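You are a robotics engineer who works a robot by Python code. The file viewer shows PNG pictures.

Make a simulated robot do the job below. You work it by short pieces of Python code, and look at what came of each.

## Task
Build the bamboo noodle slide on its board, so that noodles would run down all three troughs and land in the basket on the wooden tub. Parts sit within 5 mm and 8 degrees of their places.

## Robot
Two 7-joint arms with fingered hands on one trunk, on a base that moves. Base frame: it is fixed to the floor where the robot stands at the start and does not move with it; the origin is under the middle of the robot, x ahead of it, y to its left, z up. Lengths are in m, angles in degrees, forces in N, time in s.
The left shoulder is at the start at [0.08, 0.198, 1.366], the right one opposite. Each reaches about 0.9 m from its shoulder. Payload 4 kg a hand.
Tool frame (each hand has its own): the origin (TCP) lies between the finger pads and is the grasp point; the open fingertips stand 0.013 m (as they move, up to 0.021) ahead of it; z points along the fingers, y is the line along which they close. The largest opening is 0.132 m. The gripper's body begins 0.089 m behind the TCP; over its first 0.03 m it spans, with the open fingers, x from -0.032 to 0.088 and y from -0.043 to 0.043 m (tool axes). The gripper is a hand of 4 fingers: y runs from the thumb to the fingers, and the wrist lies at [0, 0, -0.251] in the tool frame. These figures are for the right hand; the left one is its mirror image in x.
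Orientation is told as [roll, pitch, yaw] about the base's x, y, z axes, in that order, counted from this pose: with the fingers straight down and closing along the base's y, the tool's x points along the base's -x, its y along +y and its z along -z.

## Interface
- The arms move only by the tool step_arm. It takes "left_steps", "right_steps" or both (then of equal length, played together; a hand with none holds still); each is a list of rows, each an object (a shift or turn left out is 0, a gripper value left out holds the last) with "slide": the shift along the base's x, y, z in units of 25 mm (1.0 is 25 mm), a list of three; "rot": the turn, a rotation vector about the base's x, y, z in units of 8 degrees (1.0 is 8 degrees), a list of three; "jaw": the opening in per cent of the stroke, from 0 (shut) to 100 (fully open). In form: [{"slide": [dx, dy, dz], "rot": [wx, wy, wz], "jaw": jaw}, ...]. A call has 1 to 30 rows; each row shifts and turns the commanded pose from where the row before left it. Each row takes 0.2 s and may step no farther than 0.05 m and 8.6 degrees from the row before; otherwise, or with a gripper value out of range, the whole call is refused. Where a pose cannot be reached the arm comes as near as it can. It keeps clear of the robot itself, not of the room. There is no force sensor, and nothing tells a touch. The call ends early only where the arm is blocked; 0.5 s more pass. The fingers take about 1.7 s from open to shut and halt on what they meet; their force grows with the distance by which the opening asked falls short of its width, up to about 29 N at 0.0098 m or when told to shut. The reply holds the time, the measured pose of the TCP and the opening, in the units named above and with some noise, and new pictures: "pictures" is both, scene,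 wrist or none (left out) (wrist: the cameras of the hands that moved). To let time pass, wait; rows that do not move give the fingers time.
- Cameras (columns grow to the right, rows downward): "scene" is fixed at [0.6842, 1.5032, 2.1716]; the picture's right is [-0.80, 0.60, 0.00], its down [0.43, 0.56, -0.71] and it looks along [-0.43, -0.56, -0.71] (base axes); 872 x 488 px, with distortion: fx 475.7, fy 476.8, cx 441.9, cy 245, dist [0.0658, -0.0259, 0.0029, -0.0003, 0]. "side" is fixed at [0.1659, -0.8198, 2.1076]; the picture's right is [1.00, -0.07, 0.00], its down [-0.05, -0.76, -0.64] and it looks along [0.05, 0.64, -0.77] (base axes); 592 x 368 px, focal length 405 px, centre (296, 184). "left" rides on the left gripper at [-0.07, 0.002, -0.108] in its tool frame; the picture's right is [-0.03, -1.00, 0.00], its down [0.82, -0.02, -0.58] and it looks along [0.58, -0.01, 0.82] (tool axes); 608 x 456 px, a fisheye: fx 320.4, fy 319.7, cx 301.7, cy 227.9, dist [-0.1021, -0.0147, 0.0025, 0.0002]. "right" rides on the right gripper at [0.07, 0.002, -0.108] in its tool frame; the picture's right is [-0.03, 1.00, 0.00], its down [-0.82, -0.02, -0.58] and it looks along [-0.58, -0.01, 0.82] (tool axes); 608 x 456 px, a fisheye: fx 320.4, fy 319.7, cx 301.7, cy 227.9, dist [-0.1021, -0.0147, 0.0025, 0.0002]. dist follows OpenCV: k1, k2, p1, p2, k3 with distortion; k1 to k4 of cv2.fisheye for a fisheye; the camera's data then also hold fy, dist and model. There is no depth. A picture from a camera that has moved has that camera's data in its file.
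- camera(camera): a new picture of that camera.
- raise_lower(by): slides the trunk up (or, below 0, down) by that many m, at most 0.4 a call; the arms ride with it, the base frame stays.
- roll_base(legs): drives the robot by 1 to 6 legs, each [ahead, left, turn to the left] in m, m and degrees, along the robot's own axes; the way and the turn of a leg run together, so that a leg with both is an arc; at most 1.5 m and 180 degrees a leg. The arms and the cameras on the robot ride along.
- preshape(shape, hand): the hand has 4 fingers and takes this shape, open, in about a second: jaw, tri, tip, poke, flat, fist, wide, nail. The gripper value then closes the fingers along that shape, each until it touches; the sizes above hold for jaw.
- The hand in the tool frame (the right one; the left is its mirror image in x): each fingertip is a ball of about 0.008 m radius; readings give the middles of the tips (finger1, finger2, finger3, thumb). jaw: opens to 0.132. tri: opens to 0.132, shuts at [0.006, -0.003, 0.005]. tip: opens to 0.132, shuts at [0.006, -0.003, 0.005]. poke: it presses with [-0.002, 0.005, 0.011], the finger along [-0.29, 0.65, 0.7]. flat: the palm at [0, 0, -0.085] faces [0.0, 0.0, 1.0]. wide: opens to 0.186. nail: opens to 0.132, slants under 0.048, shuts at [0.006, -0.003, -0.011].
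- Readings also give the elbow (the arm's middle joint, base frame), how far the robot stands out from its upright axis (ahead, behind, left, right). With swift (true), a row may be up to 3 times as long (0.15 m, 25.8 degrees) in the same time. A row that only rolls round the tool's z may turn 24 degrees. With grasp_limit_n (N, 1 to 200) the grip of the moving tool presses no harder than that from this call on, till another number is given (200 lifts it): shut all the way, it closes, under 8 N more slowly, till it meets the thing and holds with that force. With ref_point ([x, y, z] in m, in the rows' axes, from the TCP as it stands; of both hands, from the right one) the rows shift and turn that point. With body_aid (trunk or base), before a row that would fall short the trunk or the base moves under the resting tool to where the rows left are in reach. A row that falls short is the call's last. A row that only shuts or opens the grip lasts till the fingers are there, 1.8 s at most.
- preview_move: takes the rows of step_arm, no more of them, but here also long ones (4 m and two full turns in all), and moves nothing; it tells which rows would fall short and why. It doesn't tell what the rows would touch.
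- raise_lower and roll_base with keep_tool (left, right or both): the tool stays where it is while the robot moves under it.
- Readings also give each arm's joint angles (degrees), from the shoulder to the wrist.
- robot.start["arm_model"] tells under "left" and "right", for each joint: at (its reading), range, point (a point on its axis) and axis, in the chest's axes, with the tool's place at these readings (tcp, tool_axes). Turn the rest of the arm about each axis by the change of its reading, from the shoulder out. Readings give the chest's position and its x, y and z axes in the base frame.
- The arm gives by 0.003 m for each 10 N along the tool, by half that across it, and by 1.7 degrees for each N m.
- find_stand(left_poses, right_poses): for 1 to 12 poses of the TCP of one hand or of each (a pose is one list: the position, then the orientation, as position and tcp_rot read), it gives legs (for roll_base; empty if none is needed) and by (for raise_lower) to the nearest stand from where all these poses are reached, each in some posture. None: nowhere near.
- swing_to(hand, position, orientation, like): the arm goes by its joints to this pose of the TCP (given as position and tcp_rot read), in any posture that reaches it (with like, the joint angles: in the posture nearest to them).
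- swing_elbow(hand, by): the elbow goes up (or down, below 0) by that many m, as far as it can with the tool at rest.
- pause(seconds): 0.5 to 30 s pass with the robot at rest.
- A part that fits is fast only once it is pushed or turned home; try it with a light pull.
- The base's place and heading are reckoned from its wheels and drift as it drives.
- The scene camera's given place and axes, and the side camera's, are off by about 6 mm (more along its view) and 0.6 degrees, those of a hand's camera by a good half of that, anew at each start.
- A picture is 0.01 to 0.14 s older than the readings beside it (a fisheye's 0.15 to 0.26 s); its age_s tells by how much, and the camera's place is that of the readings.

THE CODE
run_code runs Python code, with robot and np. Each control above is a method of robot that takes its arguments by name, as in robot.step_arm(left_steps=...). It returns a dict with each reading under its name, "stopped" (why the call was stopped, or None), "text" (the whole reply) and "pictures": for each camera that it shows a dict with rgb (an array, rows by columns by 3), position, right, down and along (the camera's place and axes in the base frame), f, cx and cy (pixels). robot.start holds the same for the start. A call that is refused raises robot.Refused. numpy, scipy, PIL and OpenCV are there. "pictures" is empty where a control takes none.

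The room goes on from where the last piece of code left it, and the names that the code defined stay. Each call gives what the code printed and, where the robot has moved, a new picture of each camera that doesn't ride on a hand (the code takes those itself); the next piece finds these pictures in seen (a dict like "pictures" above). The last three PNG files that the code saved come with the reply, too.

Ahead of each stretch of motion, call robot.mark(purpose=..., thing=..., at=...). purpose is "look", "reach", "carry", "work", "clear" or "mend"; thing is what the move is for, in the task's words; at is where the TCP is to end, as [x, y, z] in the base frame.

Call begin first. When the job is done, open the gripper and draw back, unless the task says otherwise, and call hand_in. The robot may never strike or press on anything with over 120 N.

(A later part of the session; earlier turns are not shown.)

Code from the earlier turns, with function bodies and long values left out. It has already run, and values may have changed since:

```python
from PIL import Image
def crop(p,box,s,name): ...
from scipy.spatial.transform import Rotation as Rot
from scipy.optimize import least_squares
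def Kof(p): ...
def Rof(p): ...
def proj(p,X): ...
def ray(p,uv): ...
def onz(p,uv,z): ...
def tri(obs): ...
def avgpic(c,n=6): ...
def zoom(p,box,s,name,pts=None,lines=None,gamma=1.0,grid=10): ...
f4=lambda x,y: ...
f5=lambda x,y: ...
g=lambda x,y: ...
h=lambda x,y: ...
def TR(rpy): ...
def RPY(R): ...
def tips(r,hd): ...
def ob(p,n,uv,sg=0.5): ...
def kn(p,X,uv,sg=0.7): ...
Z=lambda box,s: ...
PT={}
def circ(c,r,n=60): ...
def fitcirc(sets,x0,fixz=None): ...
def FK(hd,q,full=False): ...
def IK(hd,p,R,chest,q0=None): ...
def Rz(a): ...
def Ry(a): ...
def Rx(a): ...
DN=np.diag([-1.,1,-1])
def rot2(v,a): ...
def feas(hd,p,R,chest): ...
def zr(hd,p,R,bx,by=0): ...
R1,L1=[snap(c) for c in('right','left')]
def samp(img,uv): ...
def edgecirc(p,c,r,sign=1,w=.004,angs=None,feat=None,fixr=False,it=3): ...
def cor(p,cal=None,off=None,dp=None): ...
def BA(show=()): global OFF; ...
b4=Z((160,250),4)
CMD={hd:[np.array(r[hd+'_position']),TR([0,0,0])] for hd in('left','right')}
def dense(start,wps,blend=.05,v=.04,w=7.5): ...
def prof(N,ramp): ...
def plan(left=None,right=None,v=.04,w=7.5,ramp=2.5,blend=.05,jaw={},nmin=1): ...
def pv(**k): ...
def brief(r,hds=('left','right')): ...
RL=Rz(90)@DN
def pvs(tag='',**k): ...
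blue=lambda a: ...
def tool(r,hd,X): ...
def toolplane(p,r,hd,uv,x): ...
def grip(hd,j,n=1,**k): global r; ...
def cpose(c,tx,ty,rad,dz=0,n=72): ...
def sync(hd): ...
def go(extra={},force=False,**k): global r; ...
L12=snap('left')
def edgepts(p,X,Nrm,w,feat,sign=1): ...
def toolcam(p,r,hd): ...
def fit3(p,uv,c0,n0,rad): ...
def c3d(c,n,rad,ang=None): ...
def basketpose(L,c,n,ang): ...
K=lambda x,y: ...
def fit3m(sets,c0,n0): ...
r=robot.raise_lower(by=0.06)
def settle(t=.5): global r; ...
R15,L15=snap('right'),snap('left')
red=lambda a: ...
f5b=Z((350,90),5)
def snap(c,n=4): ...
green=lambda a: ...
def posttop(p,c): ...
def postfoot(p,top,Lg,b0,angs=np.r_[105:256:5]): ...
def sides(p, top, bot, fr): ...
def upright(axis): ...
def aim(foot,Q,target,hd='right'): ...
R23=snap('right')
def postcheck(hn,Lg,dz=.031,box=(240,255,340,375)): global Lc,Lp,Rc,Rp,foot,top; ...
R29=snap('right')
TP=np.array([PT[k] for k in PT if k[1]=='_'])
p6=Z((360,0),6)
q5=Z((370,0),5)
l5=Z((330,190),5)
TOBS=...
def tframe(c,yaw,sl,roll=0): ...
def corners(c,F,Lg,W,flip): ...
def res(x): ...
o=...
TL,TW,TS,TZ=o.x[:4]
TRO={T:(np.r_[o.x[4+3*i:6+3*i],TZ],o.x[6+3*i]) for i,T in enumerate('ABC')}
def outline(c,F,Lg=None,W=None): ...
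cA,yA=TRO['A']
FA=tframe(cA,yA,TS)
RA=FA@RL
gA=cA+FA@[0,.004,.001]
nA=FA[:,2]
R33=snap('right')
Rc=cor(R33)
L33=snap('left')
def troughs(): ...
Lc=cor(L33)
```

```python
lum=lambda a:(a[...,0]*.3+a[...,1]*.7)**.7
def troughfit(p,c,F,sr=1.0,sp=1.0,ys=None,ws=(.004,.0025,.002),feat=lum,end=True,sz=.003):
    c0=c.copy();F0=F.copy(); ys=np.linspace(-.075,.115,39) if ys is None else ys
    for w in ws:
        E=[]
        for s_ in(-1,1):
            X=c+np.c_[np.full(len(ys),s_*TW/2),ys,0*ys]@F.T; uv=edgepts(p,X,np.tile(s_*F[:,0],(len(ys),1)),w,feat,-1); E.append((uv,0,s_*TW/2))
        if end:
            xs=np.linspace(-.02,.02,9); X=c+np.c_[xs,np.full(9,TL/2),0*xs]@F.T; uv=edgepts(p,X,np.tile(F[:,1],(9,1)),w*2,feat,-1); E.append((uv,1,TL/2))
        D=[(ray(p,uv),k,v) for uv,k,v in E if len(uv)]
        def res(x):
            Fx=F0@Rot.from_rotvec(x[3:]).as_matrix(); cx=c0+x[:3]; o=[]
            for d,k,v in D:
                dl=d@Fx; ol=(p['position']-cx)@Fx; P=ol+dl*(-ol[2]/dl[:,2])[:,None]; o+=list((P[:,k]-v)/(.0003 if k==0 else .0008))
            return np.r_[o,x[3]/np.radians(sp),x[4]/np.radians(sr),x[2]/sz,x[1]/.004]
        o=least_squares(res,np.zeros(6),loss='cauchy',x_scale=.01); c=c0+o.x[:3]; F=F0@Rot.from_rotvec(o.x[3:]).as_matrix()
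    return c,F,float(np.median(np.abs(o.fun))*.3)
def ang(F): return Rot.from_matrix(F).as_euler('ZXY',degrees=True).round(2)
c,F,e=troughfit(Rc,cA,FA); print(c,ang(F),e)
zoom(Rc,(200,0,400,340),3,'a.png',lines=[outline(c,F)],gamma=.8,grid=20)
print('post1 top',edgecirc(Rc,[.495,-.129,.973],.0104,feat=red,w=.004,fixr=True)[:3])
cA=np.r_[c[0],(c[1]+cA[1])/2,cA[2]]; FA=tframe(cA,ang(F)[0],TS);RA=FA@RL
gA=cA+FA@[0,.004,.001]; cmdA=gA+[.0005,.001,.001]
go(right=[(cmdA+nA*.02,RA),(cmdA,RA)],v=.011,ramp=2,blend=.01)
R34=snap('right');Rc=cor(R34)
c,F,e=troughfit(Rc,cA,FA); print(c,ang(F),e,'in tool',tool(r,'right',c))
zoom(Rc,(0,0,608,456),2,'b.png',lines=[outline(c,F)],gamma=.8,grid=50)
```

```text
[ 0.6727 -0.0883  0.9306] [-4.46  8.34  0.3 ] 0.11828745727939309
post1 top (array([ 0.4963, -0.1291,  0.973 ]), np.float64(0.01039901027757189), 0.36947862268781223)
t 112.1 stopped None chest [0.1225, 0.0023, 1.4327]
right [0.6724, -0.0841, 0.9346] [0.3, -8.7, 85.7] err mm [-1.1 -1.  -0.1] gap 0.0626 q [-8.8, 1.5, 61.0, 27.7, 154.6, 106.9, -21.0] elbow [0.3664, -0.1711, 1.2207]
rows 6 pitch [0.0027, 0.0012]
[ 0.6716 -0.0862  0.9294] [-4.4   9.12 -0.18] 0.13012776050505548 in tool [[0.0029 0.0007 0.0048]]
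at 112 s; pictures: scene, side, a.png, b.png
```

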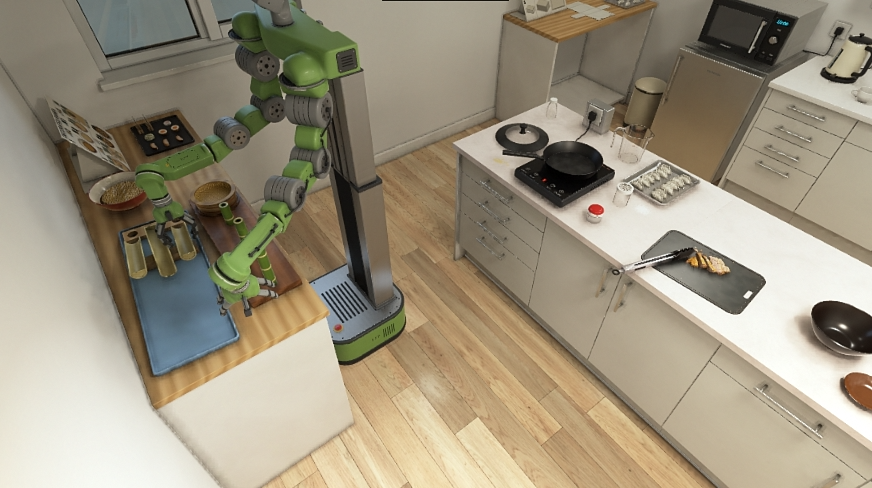

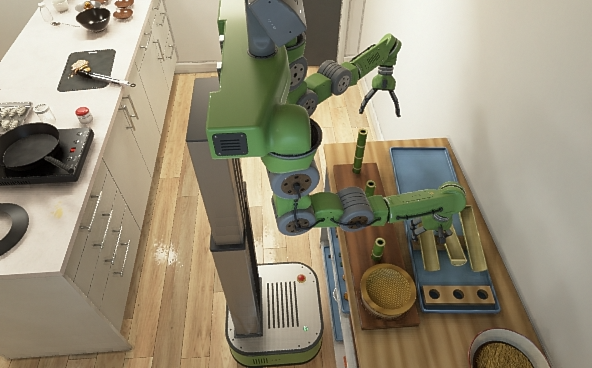

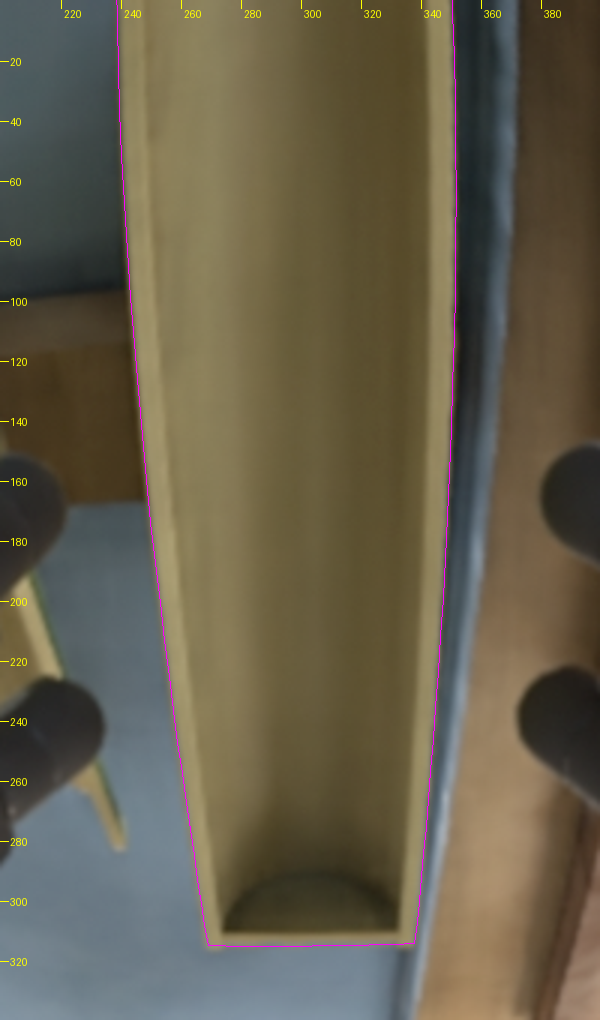

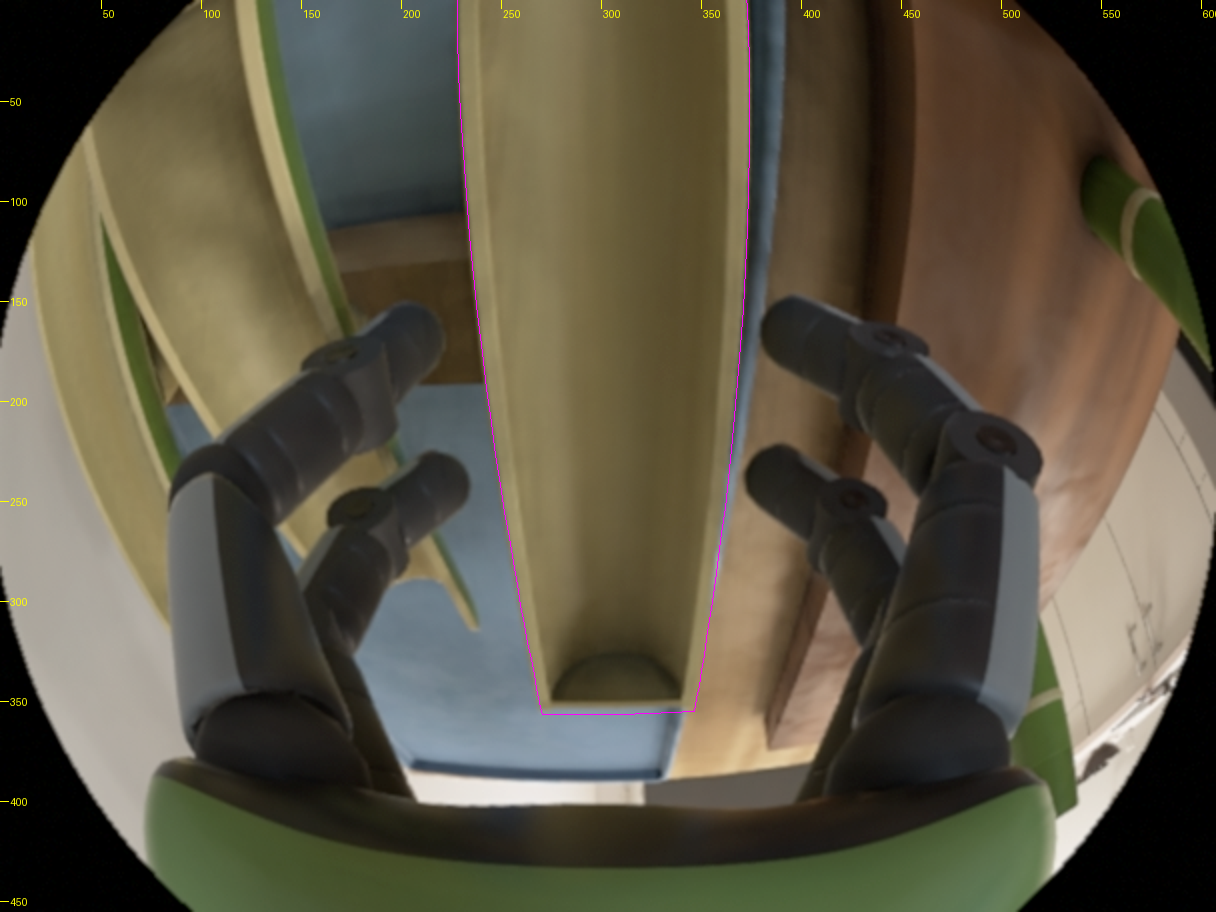

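```python
go(right=[(CMD['right'][0]-nA*.0045,RA)],v=.004,ramp=1)
grip('right',0,grasp_limit_n=20)
R35=snap('right');Rc=cor(R35); gA_r=r
cg,Fg,e=troughfit(Rc,c,F); print(cg,ang(Fg),e,'in tool',tool(r,'right',cg))
robot.mark(purpose='carry',thing='lowest trough',at=[.495,-.129,1.01])
p0=CMD['right'][0].copy()
go(right=[(p0+[0,0,.035],None)],v=.011,ramp=1.5)
R36=snap('right');Rc=cor(R36);L36=snap('left')
c,F,e=troughfit(Rc,cg+[0,0,.035],Fg); print(c,ang(F),e,'in tool',tool(r,'right',c))
Image.fromarray(np.hstack([R35['rgb'],R36['rgb']])).resize((1824,684),Image.BICUBIC).save('a.png')
zoom(cor(L36),(345,255,435,355),10,'b.png',gamma=.8)
```

```text
t 112.8 stopped None chest [0.1225, 0.0023, 1.4327]
right [0.6731, -0.0835, 0.9291] [0.1, -8.7, 85.7] err mm [-0.4 -1.1 -1.1] gap 0.0626 q [-8.9, 1.9, 60.0, 27.6, 155.0, 106.0, -20.6] elbow [0.3665, -0.1716, 1.2186]
rows 2 pitch [0.0027, 0.0012]
t 114.3 stopped None chest [0.1225, 0.0023, 1.4327]
right [0.6731, -0.0835, 0.9292] [0.2, -8.8, 85.7] err mm [-0.4 -1.1 -1. ] gap 0.0433 q [-8.9, 1.9, 60.0, 27.6, 155.0, 106.0, -20.6] elbow [0.3665, -0.1716, 1.2186]
[[ 0.0186  0.0291  0.0054]
 [-0.0184  0.0286  0.0045]
 [-0.0173 -0.0291  0.0058]
 [ 0.019  -0.0297  0.0042]]
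[ 0.6728 -0.0863  0.9324] [-4.75  9.6  -1.63] 0.1764618705046815 in tool [[ 0.0023  0.0001 -0.0036]]
t 115.8 stopped None chest [0.1224, 0.0023, 1.4327]
right [0.6733, -0.0854, 0.9667] [0.1, -8.8, 85.5] err mm [-0.2 -3.   1.5] gap 0.0433 q [-8.8, 0.2, 65.6, 28.3, 151.8, 112.4, -23.2] elbow [0.3634, -0.1709, 1.2298]
rows 5 pitch [0.0026, 0.0012]
[ 0.6728 -0.0884  0.9704] [-4.59 10.38  0.41] 0.2288691781246674 in tool [[ 0.0024  0.0002 -0.0041]]
at 116 s; pictures: scene, side, a.png, b.png
```

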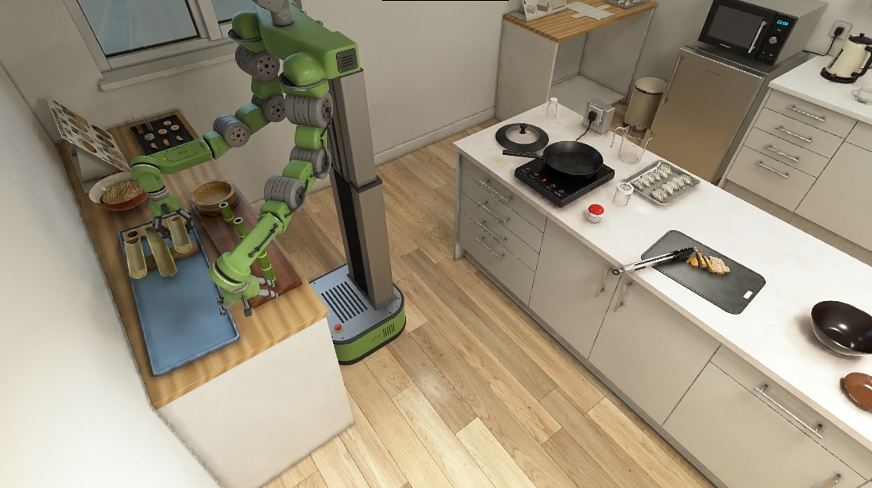

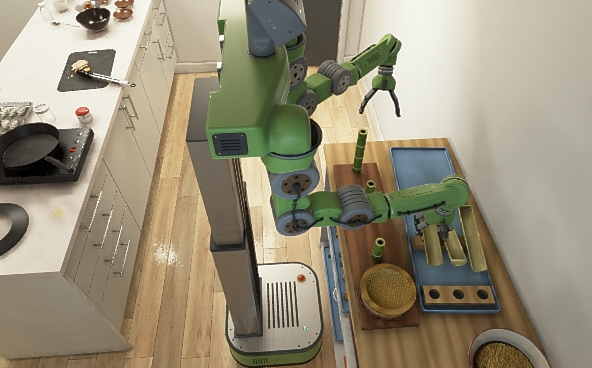

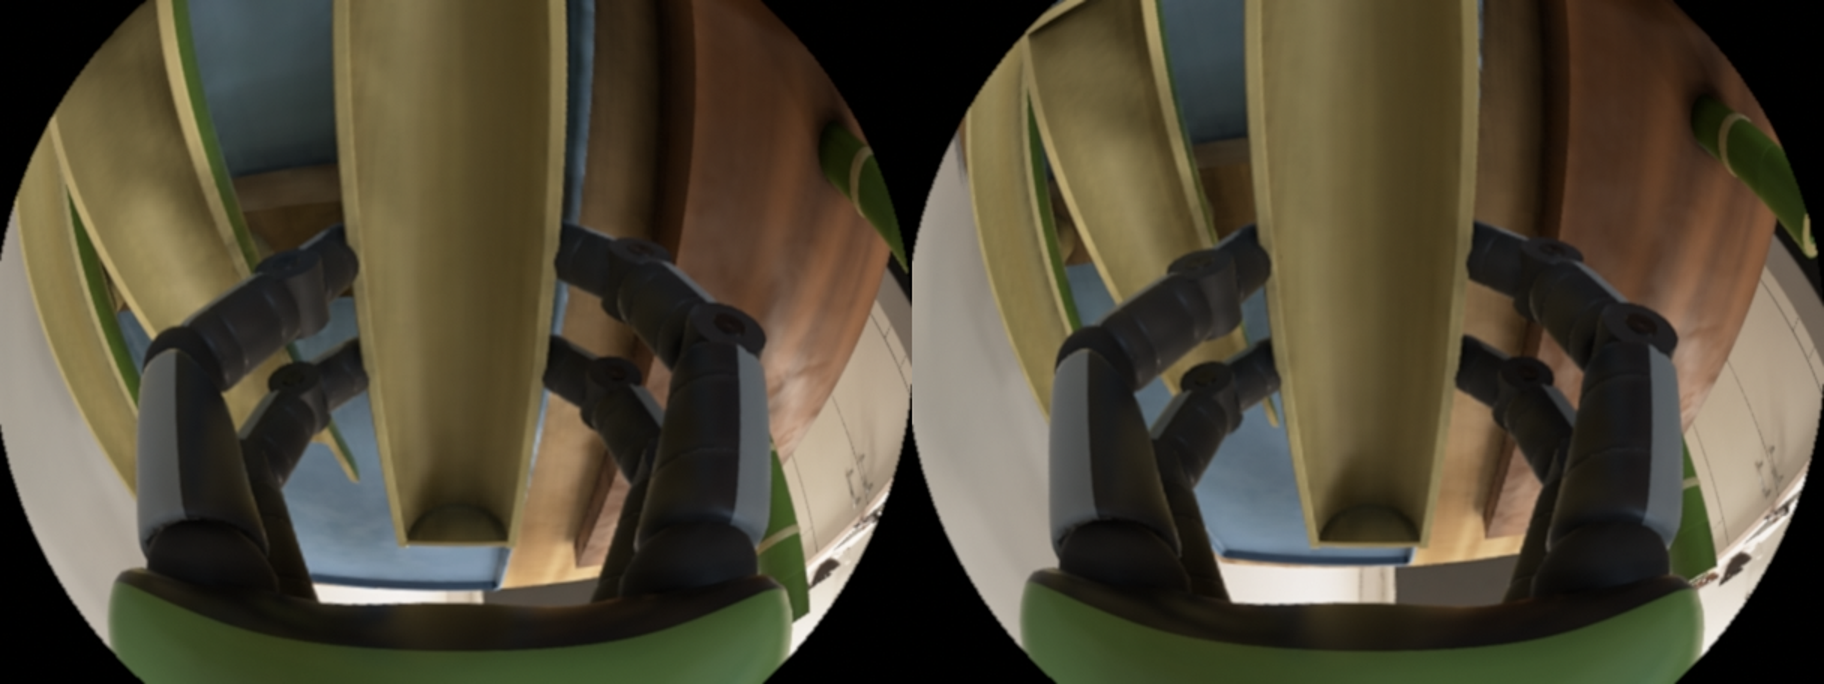

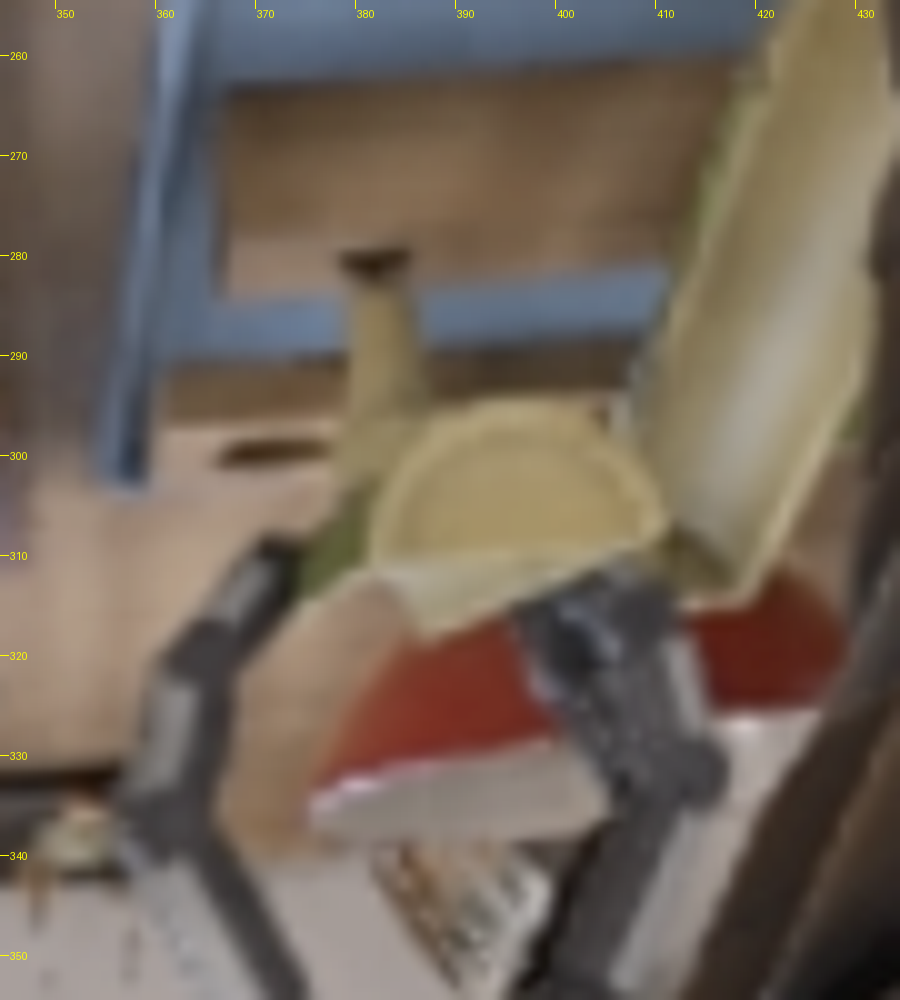

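```python
zoom(cor(R34),(140,90,260,210),8,'c.png',gamma=.6)
for z in(.892,.895,.898):
    print(z,onz(cor(R34),[(215,131.5),(225,191.5)],z).tolist(),onz(cor(R33),[(220,115.5),(235,167.5)],z).tolist())
print(onz(cor(L36),[(382,280.3)],.895))
tg=np.array(gA_r['right_position']); pegA=np.array([.6731,-.0825,.895])-tg; print('seat from tcp',pegA)
Q=Rz(4.4); tgt=np.array([.4952,-.1293,.973+.046])-Q@pegA
RA1=Q@RA
go(right=[(p0+[-.004,0,.125],Rz(1)@RA,.05),(tgt+[.0,.001,0],RA1)],v=.035)
settle()
R37=snap('right');Rc=cor(R37);L37=snap('left');Lc=cor(L37);D37=snap('side');S37=snap('scene')
zoom(Rc,(0,0,608,456),2,'a.png',pts=[[.6731,-.0825,.895]],gamma=.7,grid=50)
zoom(Lc,(265,305,345,385),12,'b.png',gamma=.8,lines=[circ([.4952,-.1293,.973],.0104)])
```

```text
0.892 [[0.7146532176876077, -0.10584899159945098, 0.892], [0.7185080427629038, -0.06754708863593063, 0.892]] [[0.7195525949400815, -0.10679551164490757, 0.892], [0.7181749193433411, -0.06676958070819991, 0.892]]
0.895 [[0.713589793807596, -0.10721253246778967, 0.895], [0.717361966700055, -0.06973186933355144, 0.895]] [[0.7185880367372902, -0.1079855929403521, 0.895], [0.7172337161752724, -0.06863820128316746, 0.895]]
0.898 [[0.7125263699275843, -0.10857607333612834, 0.898], [0.7162158906372063, -0.07191665003117223, 0.898]] [[0.717623478534499, -0.10917567423579659, 0.898], [0.7162925130072038, -0.070506821858135, 0.898]]
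[[ 0.6709 -0.0738  0.895 ]]
seat from tcp [ 0.      0.001  -0.0342]
t 118.9 stopped None chest [0.1208, 0.0029, 1.404]
right [0.4942, -0.1293, 1.0513] [0.1, -8.5, 89.9] err mm [-1.1 -0.  -1.9] gap 0.0437 q [-5.5, -53.9, 96.2, 72.5, 127.0, 150.7, -52.7] elbow [0.2023, -0.1988, 1.2058]
rows 10 pitch [0.0018, 0.001]
at 119 s; pictures: scene, side, c.png, a.png, b.png
```

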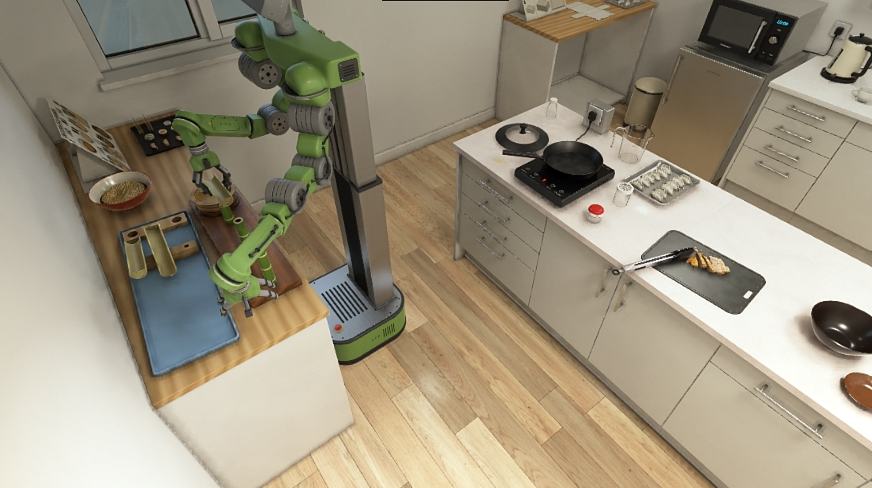

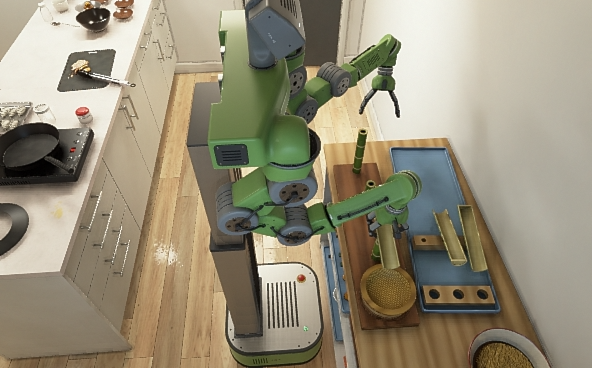

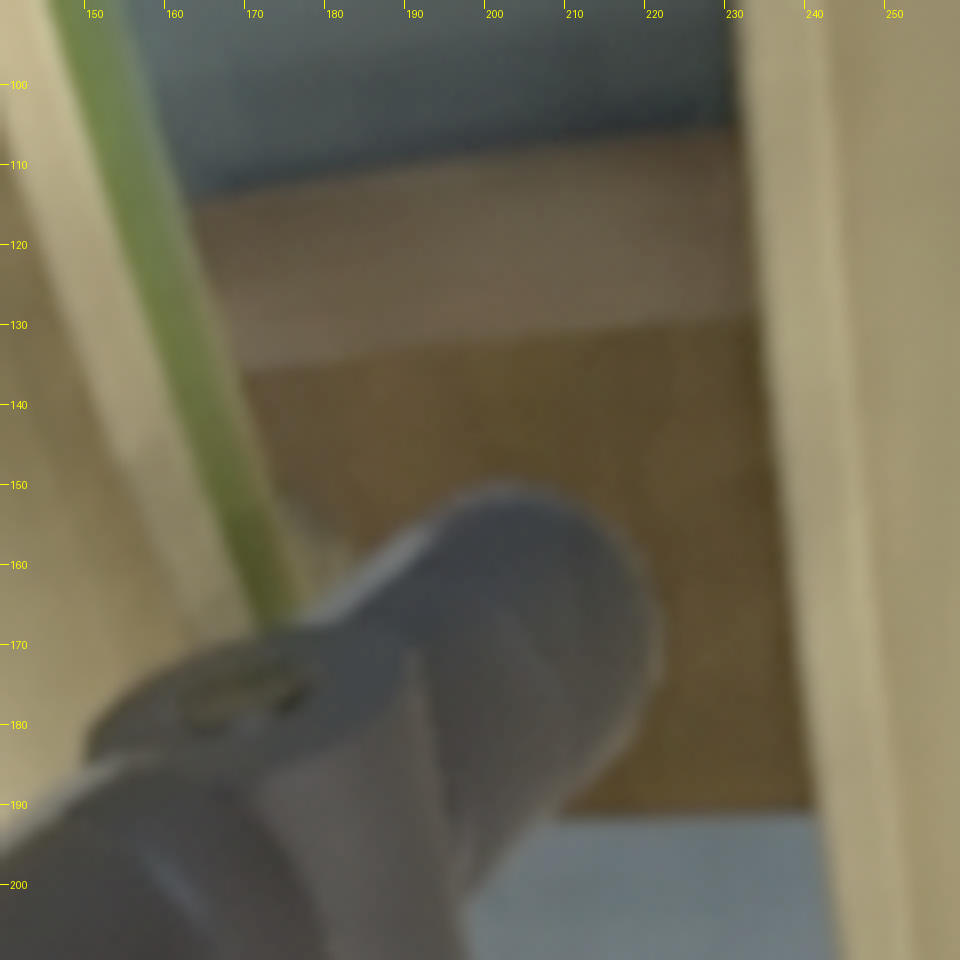

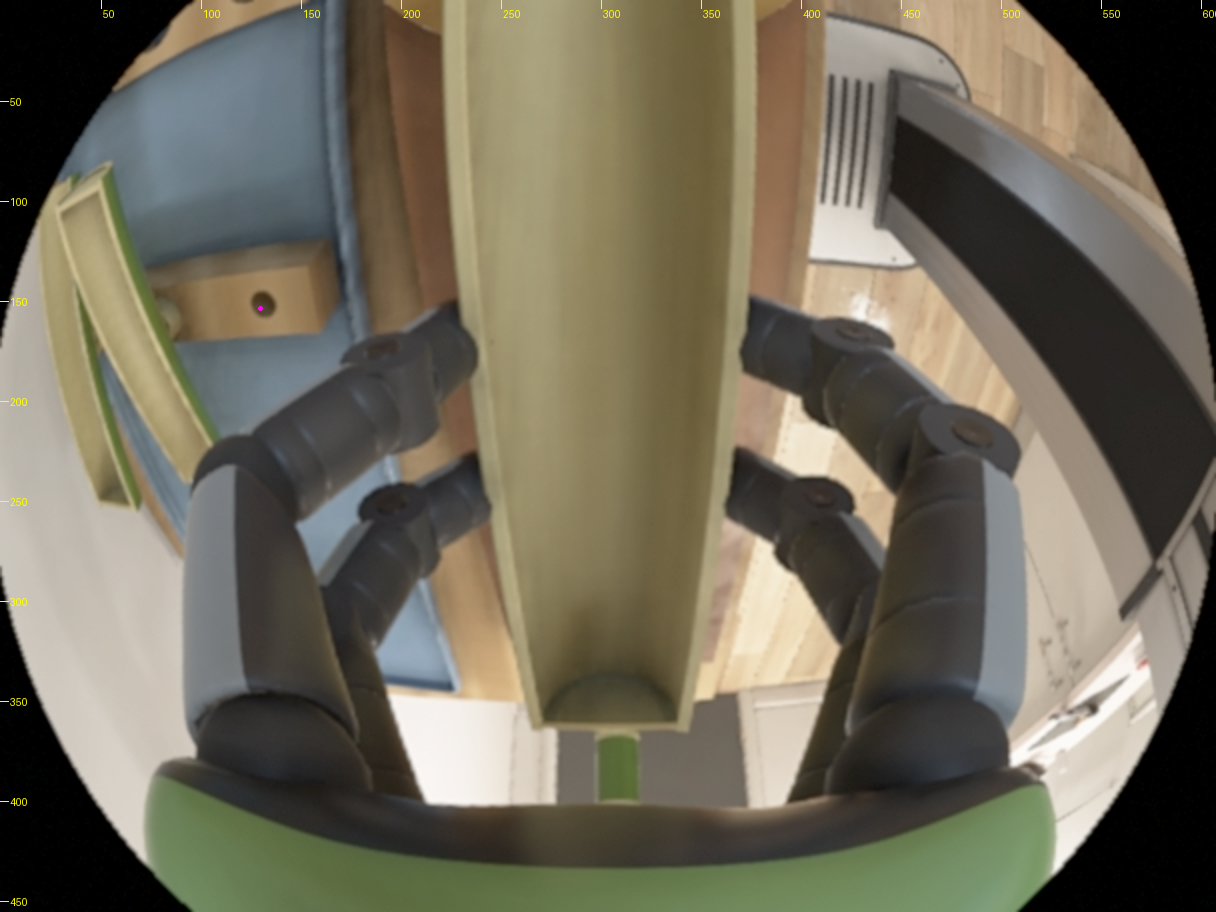

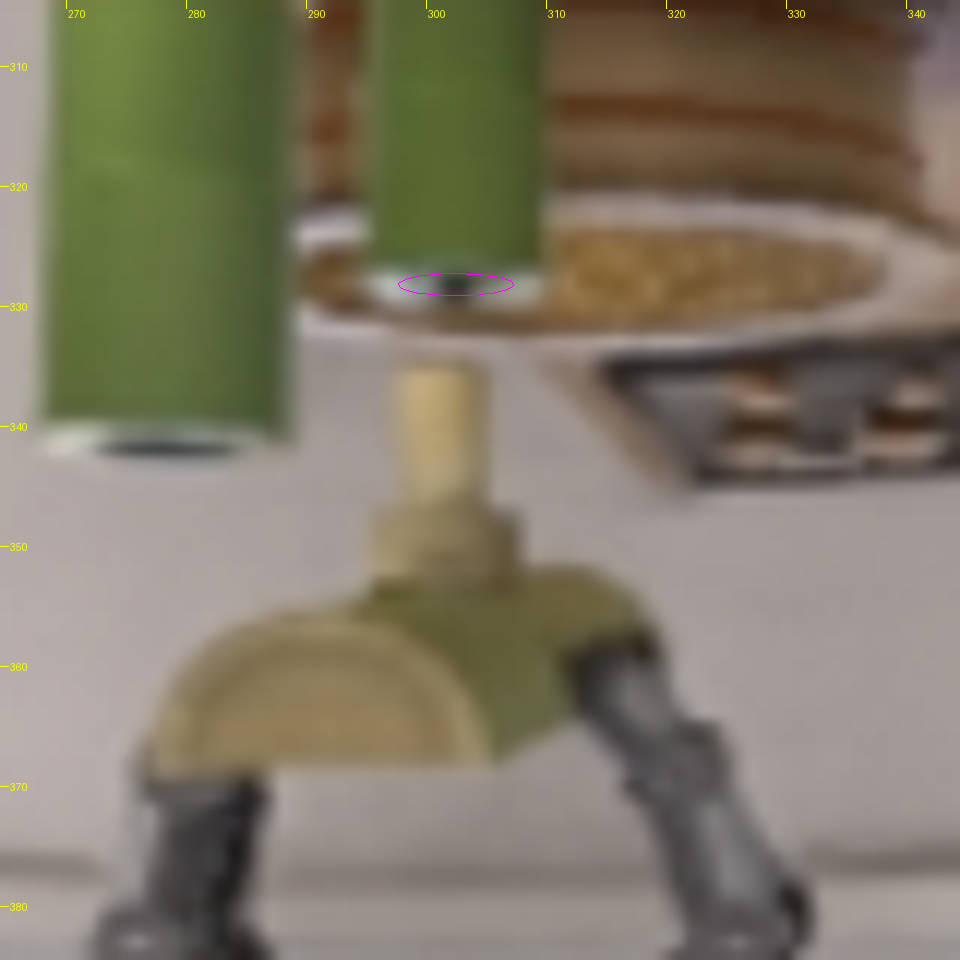

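```python
brief(r,['right'])
hc=edgecirc(Rc,[.673,-.084,.8937],.0085,w=.004); print('rack hole',hc[:3], tri([(Rc,proj(Rc,hc[0])[0]),(cor(L36),(382,280.3))]))
p0=CMD['right'][0]+[.0021,.0009,0]
go(right=[(p0-[0,0,.008],None,.003),(p0-[0,0,.0215],None)],v=.005,ramp=1.5)
R38=snap('right');L38=snap('left');Lc=cor(L38)
zoom(Lc,(265,305,345,385),12,'b.png',gamma=.8)
Image.fromarray(np.hstack([R37['rgb'],R38['rgb']])).resize((1824,684),Image.BICUBIC).save('a.png')
```

```text
t 119.4 stopped None chest [0.1208, 0.0029, 1.404]
right [0.4941, -0.1294, 1.0512] [0.2, -8.4, 89.8] err mm [-1.2 -0.1 -2. ] gap 0.0437 q [-5.5, -53.9, 96.2, 72.5, 127.0, 150.7, -52.7] elbow [0.2023, -0.1988, 1.2058]
rack hole (array([ 0.671 , -0.0841,  0.8937]), np.float64(0.007697441777583489), 0.20437431162143635) (array([ 0.6719, -0.0832,  0.8919]), [array([ 0.3, -0.1]), array([0.1, 0.1])])
t 120.9 stopped None chest [0.1208, 0.0029, 1.404]
right [0.4963, -0.13, 1.0298] [0.2, -8.4, 89.8] err mm [-1.1 -1.6 -1.9] gap 0.0437 q [-5.5, -51.0, 90.6, 73.7, 129.8, 147.2, -50.2] elbow [0.2029, -0.1997, 1.1915]
rows 6 pitch [0.0018, 0.001]
at 121 s; pictures: scene, side, b.png, a.png
```

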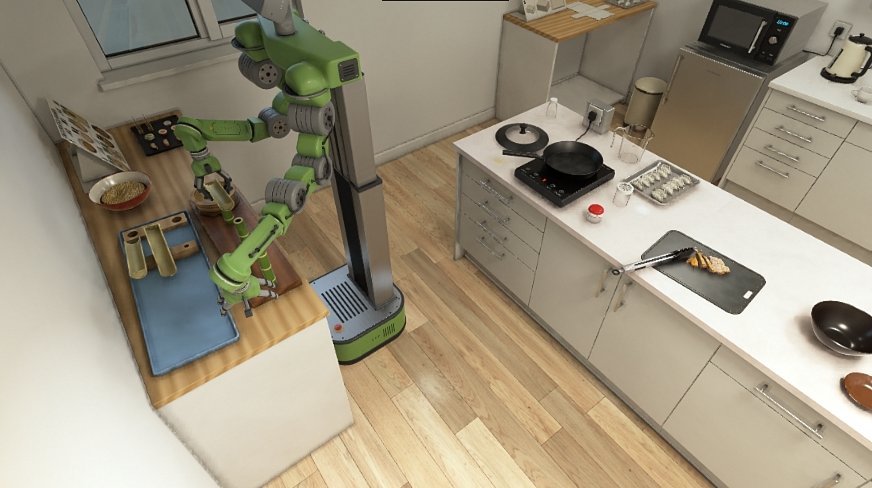

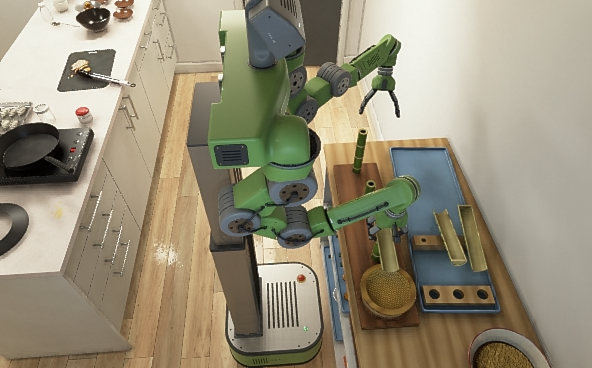

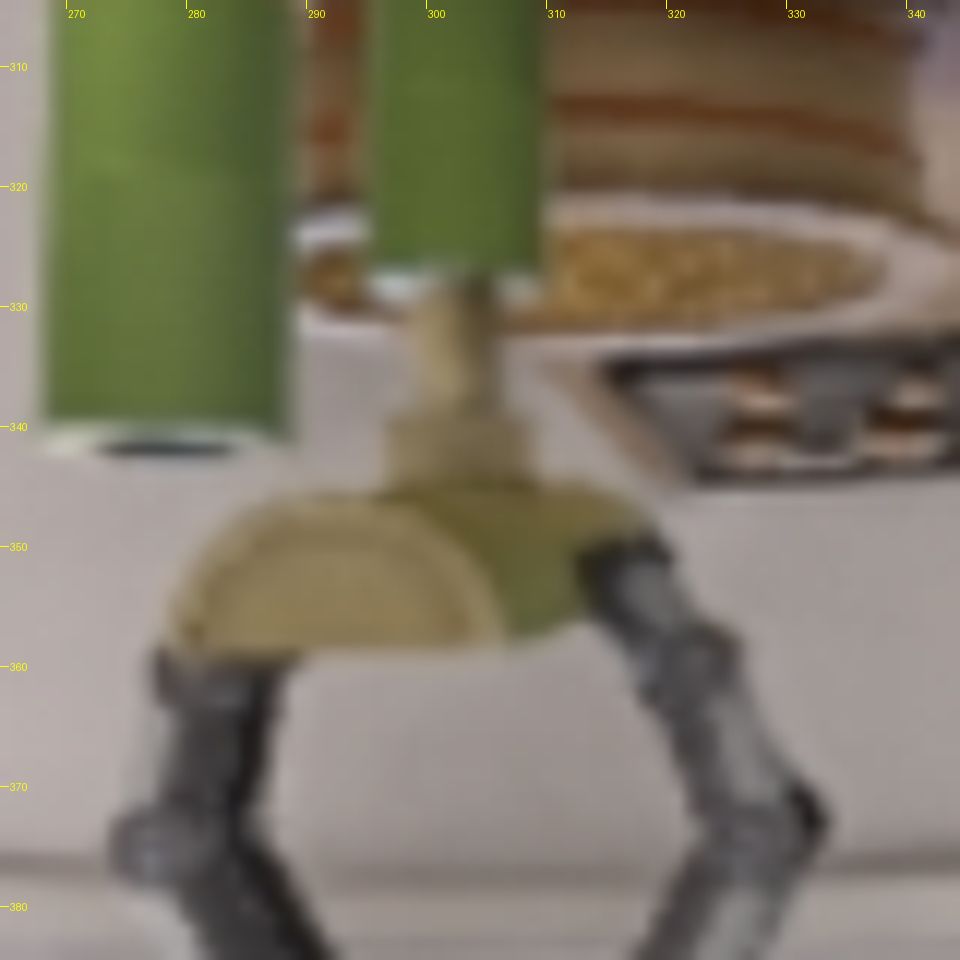

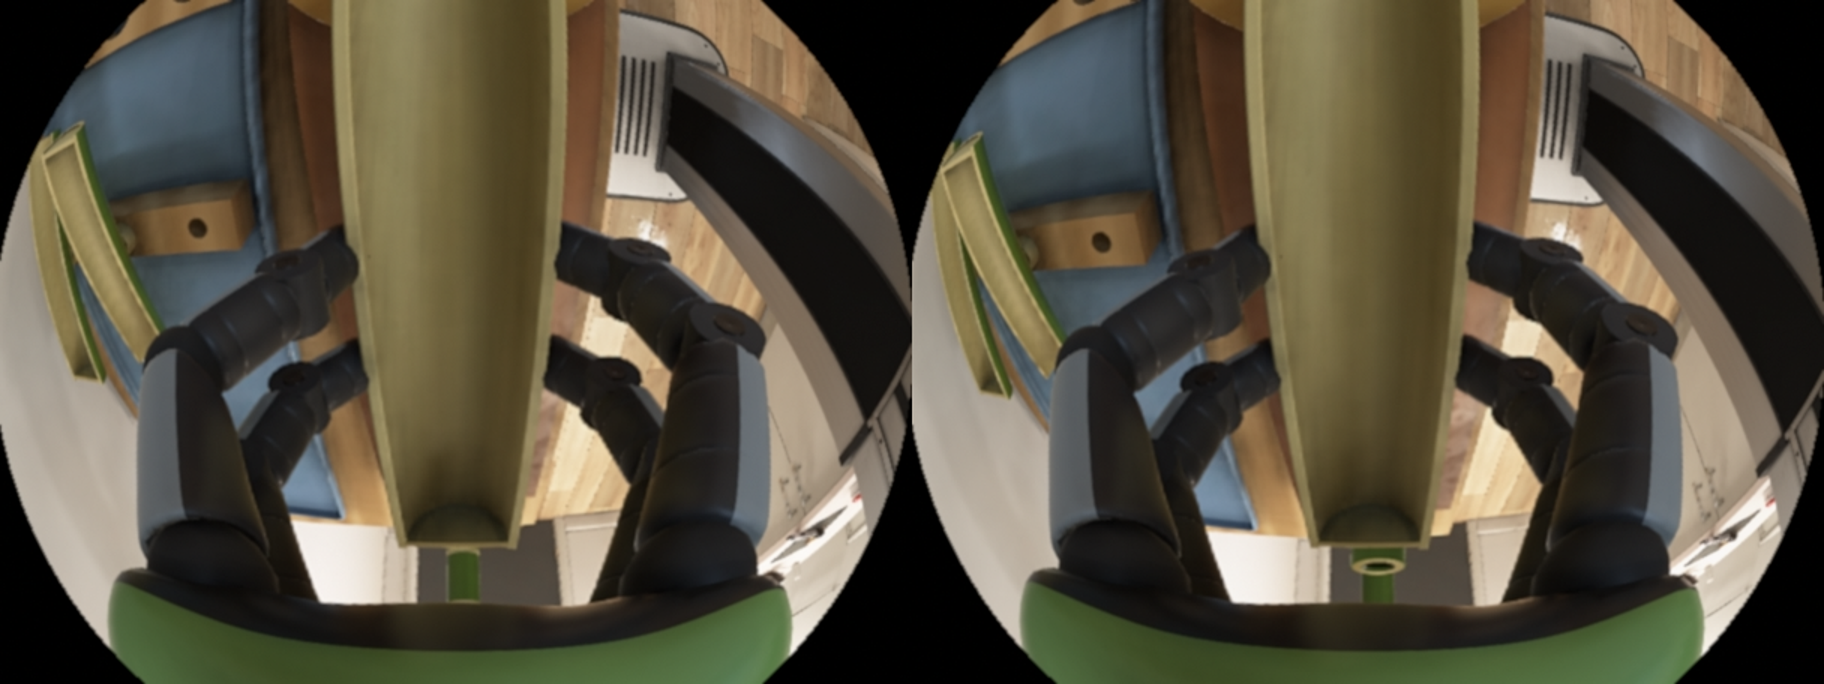

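```python
robot.mark(purpose='work',thing='lowest trough',at=list(CMD['right'][0]-[0,0,.023]))
go(right=[(CMD['right'][0]+[0,.0007,-.0255],None)],v=.006,ramp=1.5)
R39=snap('right');L39=snap('left');Lc=cor(L39)
zoom(Lc,(265,295,345,375),12,'b.png',gamma=.8)
Image.fromarray(np.hstack([R38['rgb'],R39['rgb']])).resize((1824,684),Image.BICUBIC).save('a.png')
```

```text
t 122.4 stopped None chest [0.1199, 0.002, 1.4052]
right [0.4974, -0.1303, 1.0071] [-0.1, -8.6, 89.6] err mm [ 0.  -2.6  0.9] gap 0.0437 q [-5.6, -48.7, 84.4, 75.7, 133.1, 142.7, -46.9] elbow [0.2011, -0.1957, 1.1781]
rows 6 pitch [0.0013, 0.0011]
at 122 s; pictures: scene, side, b.png, a.png
```

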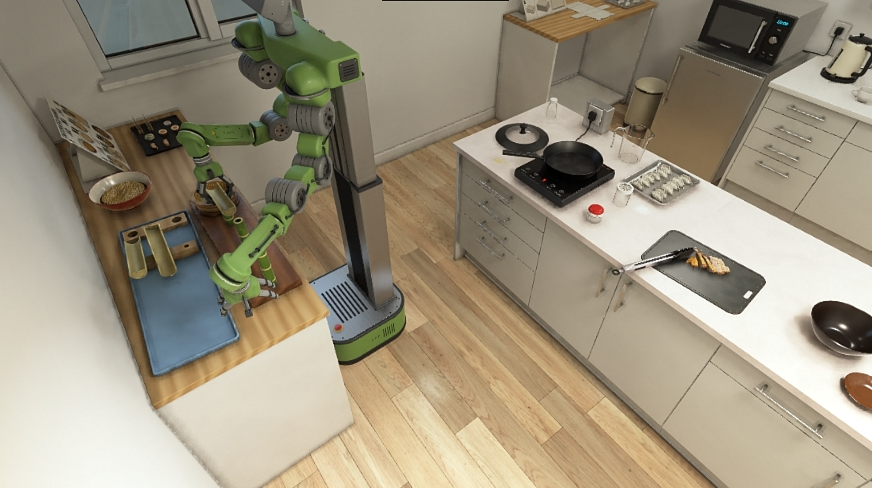

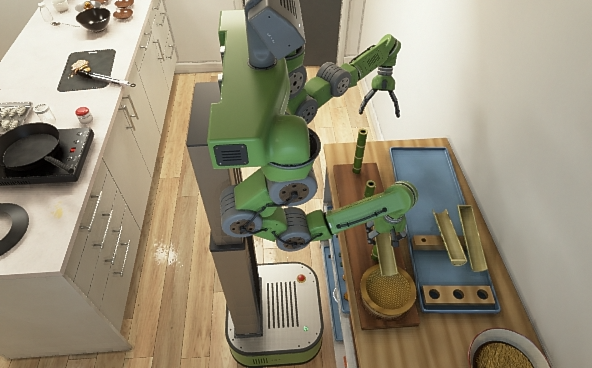

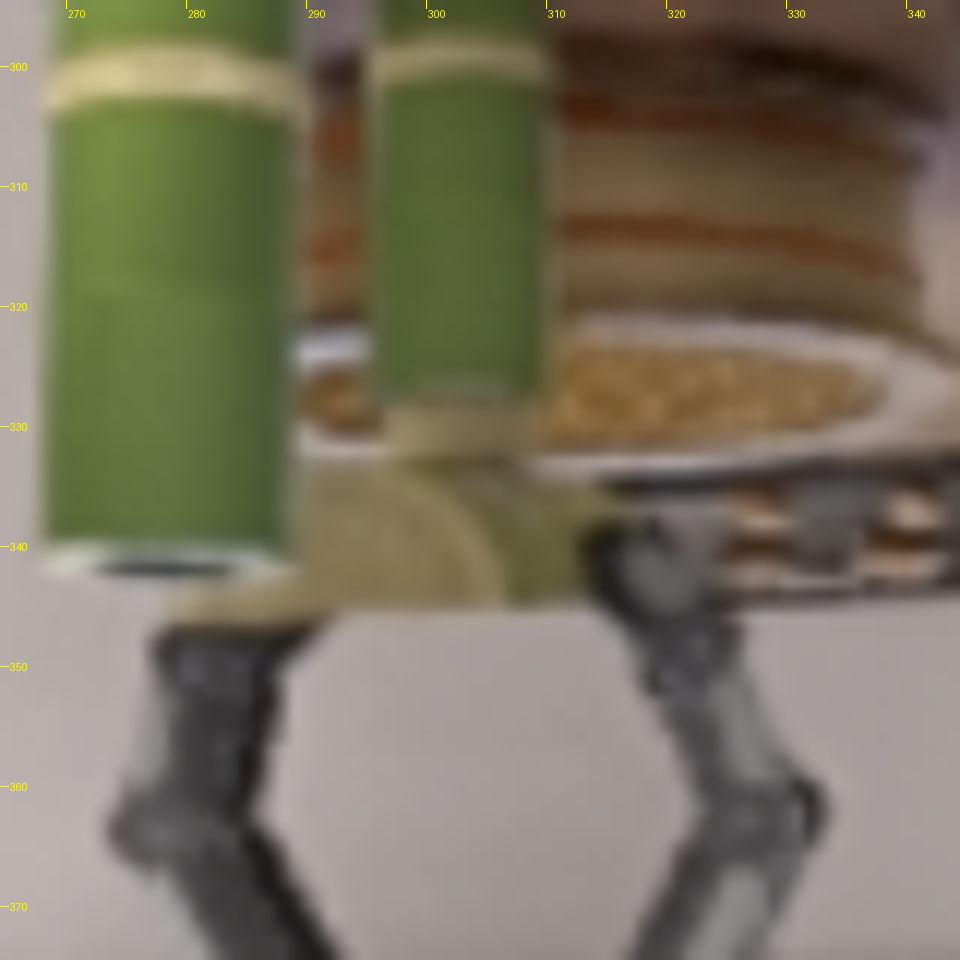

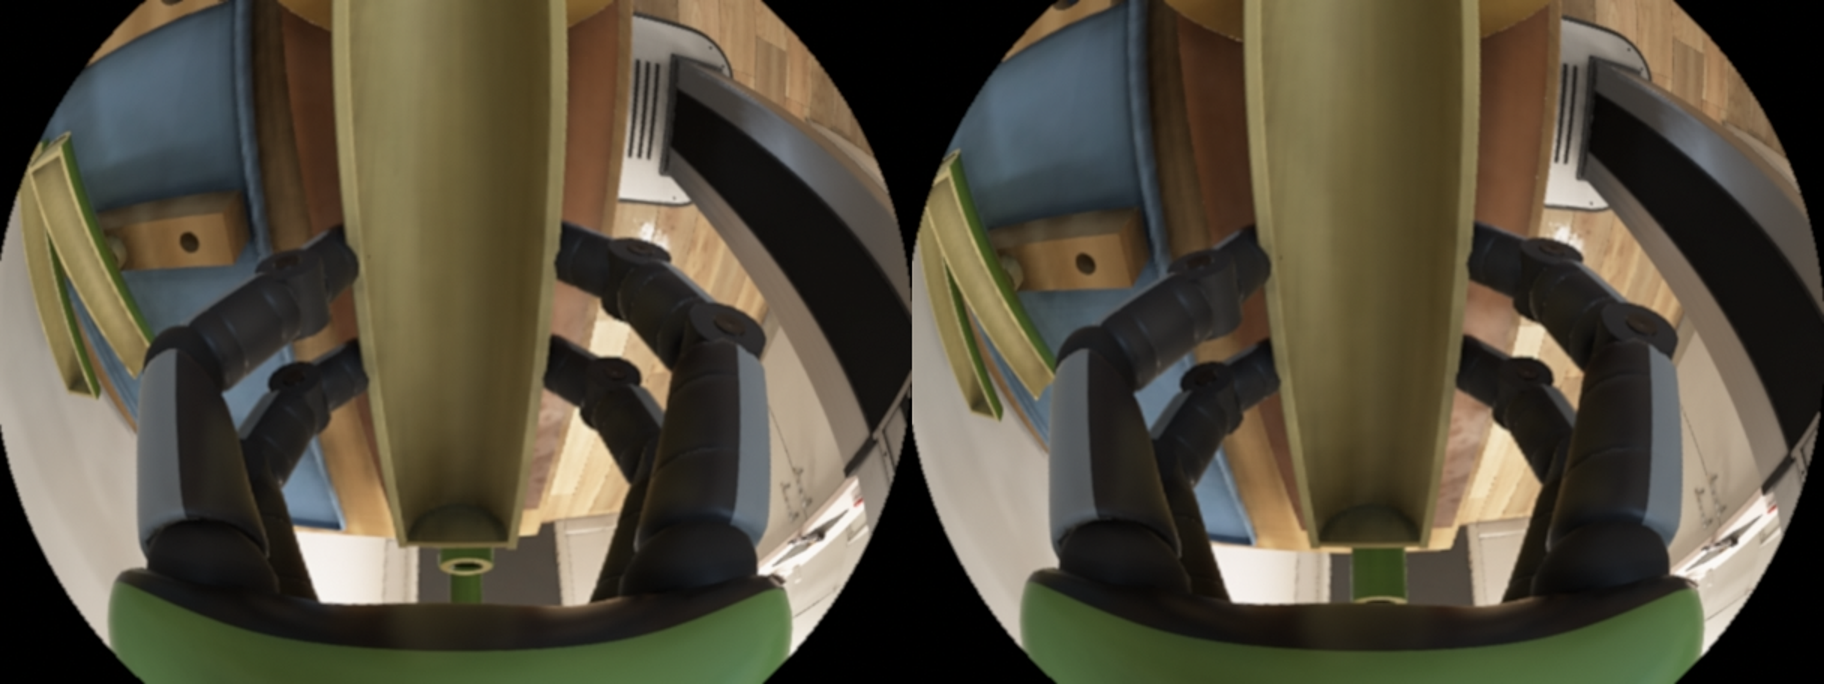

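```python
cB,yB=TRO['B']; cB=cB+[.0015,0,-.0005]; FB=tframe(cB,yB,9.0); RBt=FB@RL; nB=FB[:,2]
gB=cB+FB@[0,.003,-.003]
p0=CMD['right'][0].copy()
WP=[(p0+[0,-.005,.045],RA1,.02),([.63,-.11,1.06],Rz(-2)@DN,.08),(gB+nB*.075,RBt,.03),(gB+nB*.04,RBt)]
pvs(right=WP,v=.04,w=8.4,ramp=1.8); pvs(right=WP[:-1]+[(gB,RBt)],v=.04,w=8.5,ramp=1.2)
```

```text
rows 26 ['every row is in reach']
 rows 26 ['every row is in reach']
at 122 s; pictures: scene, side
```

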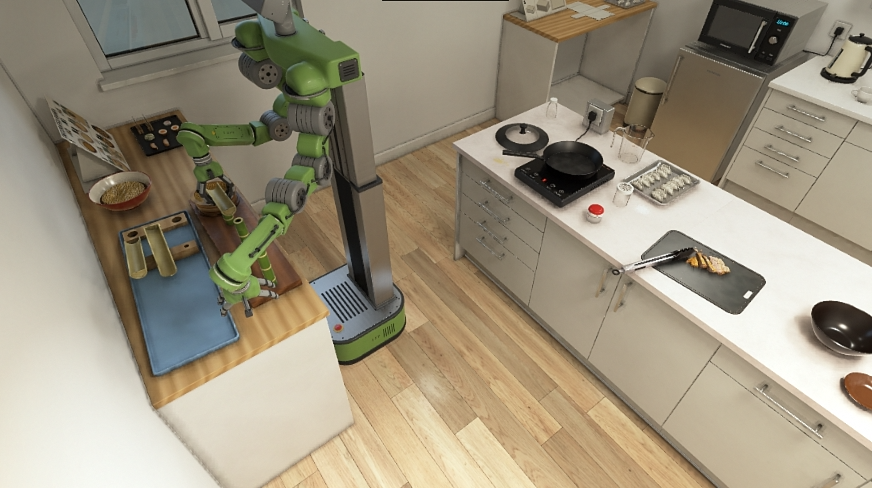

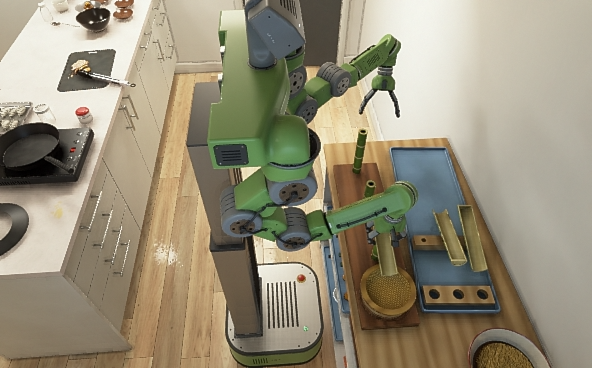

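```python
robot.mark(purpose='clear',thing='lowest trough',at=list(p0+[0,-.005,.05]))
grip('right',47)
WP=[(p0+[0,-.006,.05],RA1,.012),([.63,-.11,1.06],Rz(-2)@DN,.08),(gB+nB*.075,RBt,.03),(gB+nB*.04,RBt)]
robot.mark(purpose='reach',thing='middle trough',at=list(gB))
go(right=WP,v=.03,w=8.3,ramp=2)
settle()
R40=snap('right');Rc=cor(R40);L40=snap('left')
c,F,e=troughfit(Rc,cB,FB); print(c,ang(F),e,'in tool',tool(r,'right',c))
zoom(Rc,(0,0,608,456),2,'a.png',lines=[outline(c,F)],pts=[[.495,.071,1.035]],gamma=.8,grid=50)
zoom(cor(snap('side')),(340,170,480,330),7,'b.png',lines=[outline(np.array([.496,-.1335,1.011]),tframe(0,0,9))],gamma=.8)
```

```text
t 123.8 stopped None chest [0.1203, 0.0013, 1.4044]
right [0.4966, -0.1294, 1.0043] [0.3, -8.6, 89.7] err mm [-0.8 -1.7 -1.9] gap 0.0617 q [-5.5, -48.6, 84.1, 75.6, 133.3, 142.6, -46.9] elbow [0.2011, -0.1957, 1.1781]
[[ 0.0178  0.0381  0.0049]
 [-0.0179  0.0392  0.0048]
 [-0.0174 -0.0384  0.0052]
 [ 0.0187 -0.0391  0.0053]]
t 129.9 stopped None chest [0.1221, 0.0015, 1.4076]
right [0.75, -0.0809, 0.9664] [0.2, -8.9, -94.7] err mm [-0.4  1.5 -2.2] gap 0.0616 q [-15.4, 41.3, 9.9, 47.7, 126.5, 126.9, 153.5] elbow [0.4514, -0.1256, 1.2066]
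rows 28 pitch [0.0029, 0.0014]
[ 0.7499 -0.0809  0.9307] [175.93   9.02   0.19] 0.07000247360098785 in tool [[ 0.0055 -0.0005  0.035 ]]
at 130 s; pictures: scene, side, a.png, b.png
```

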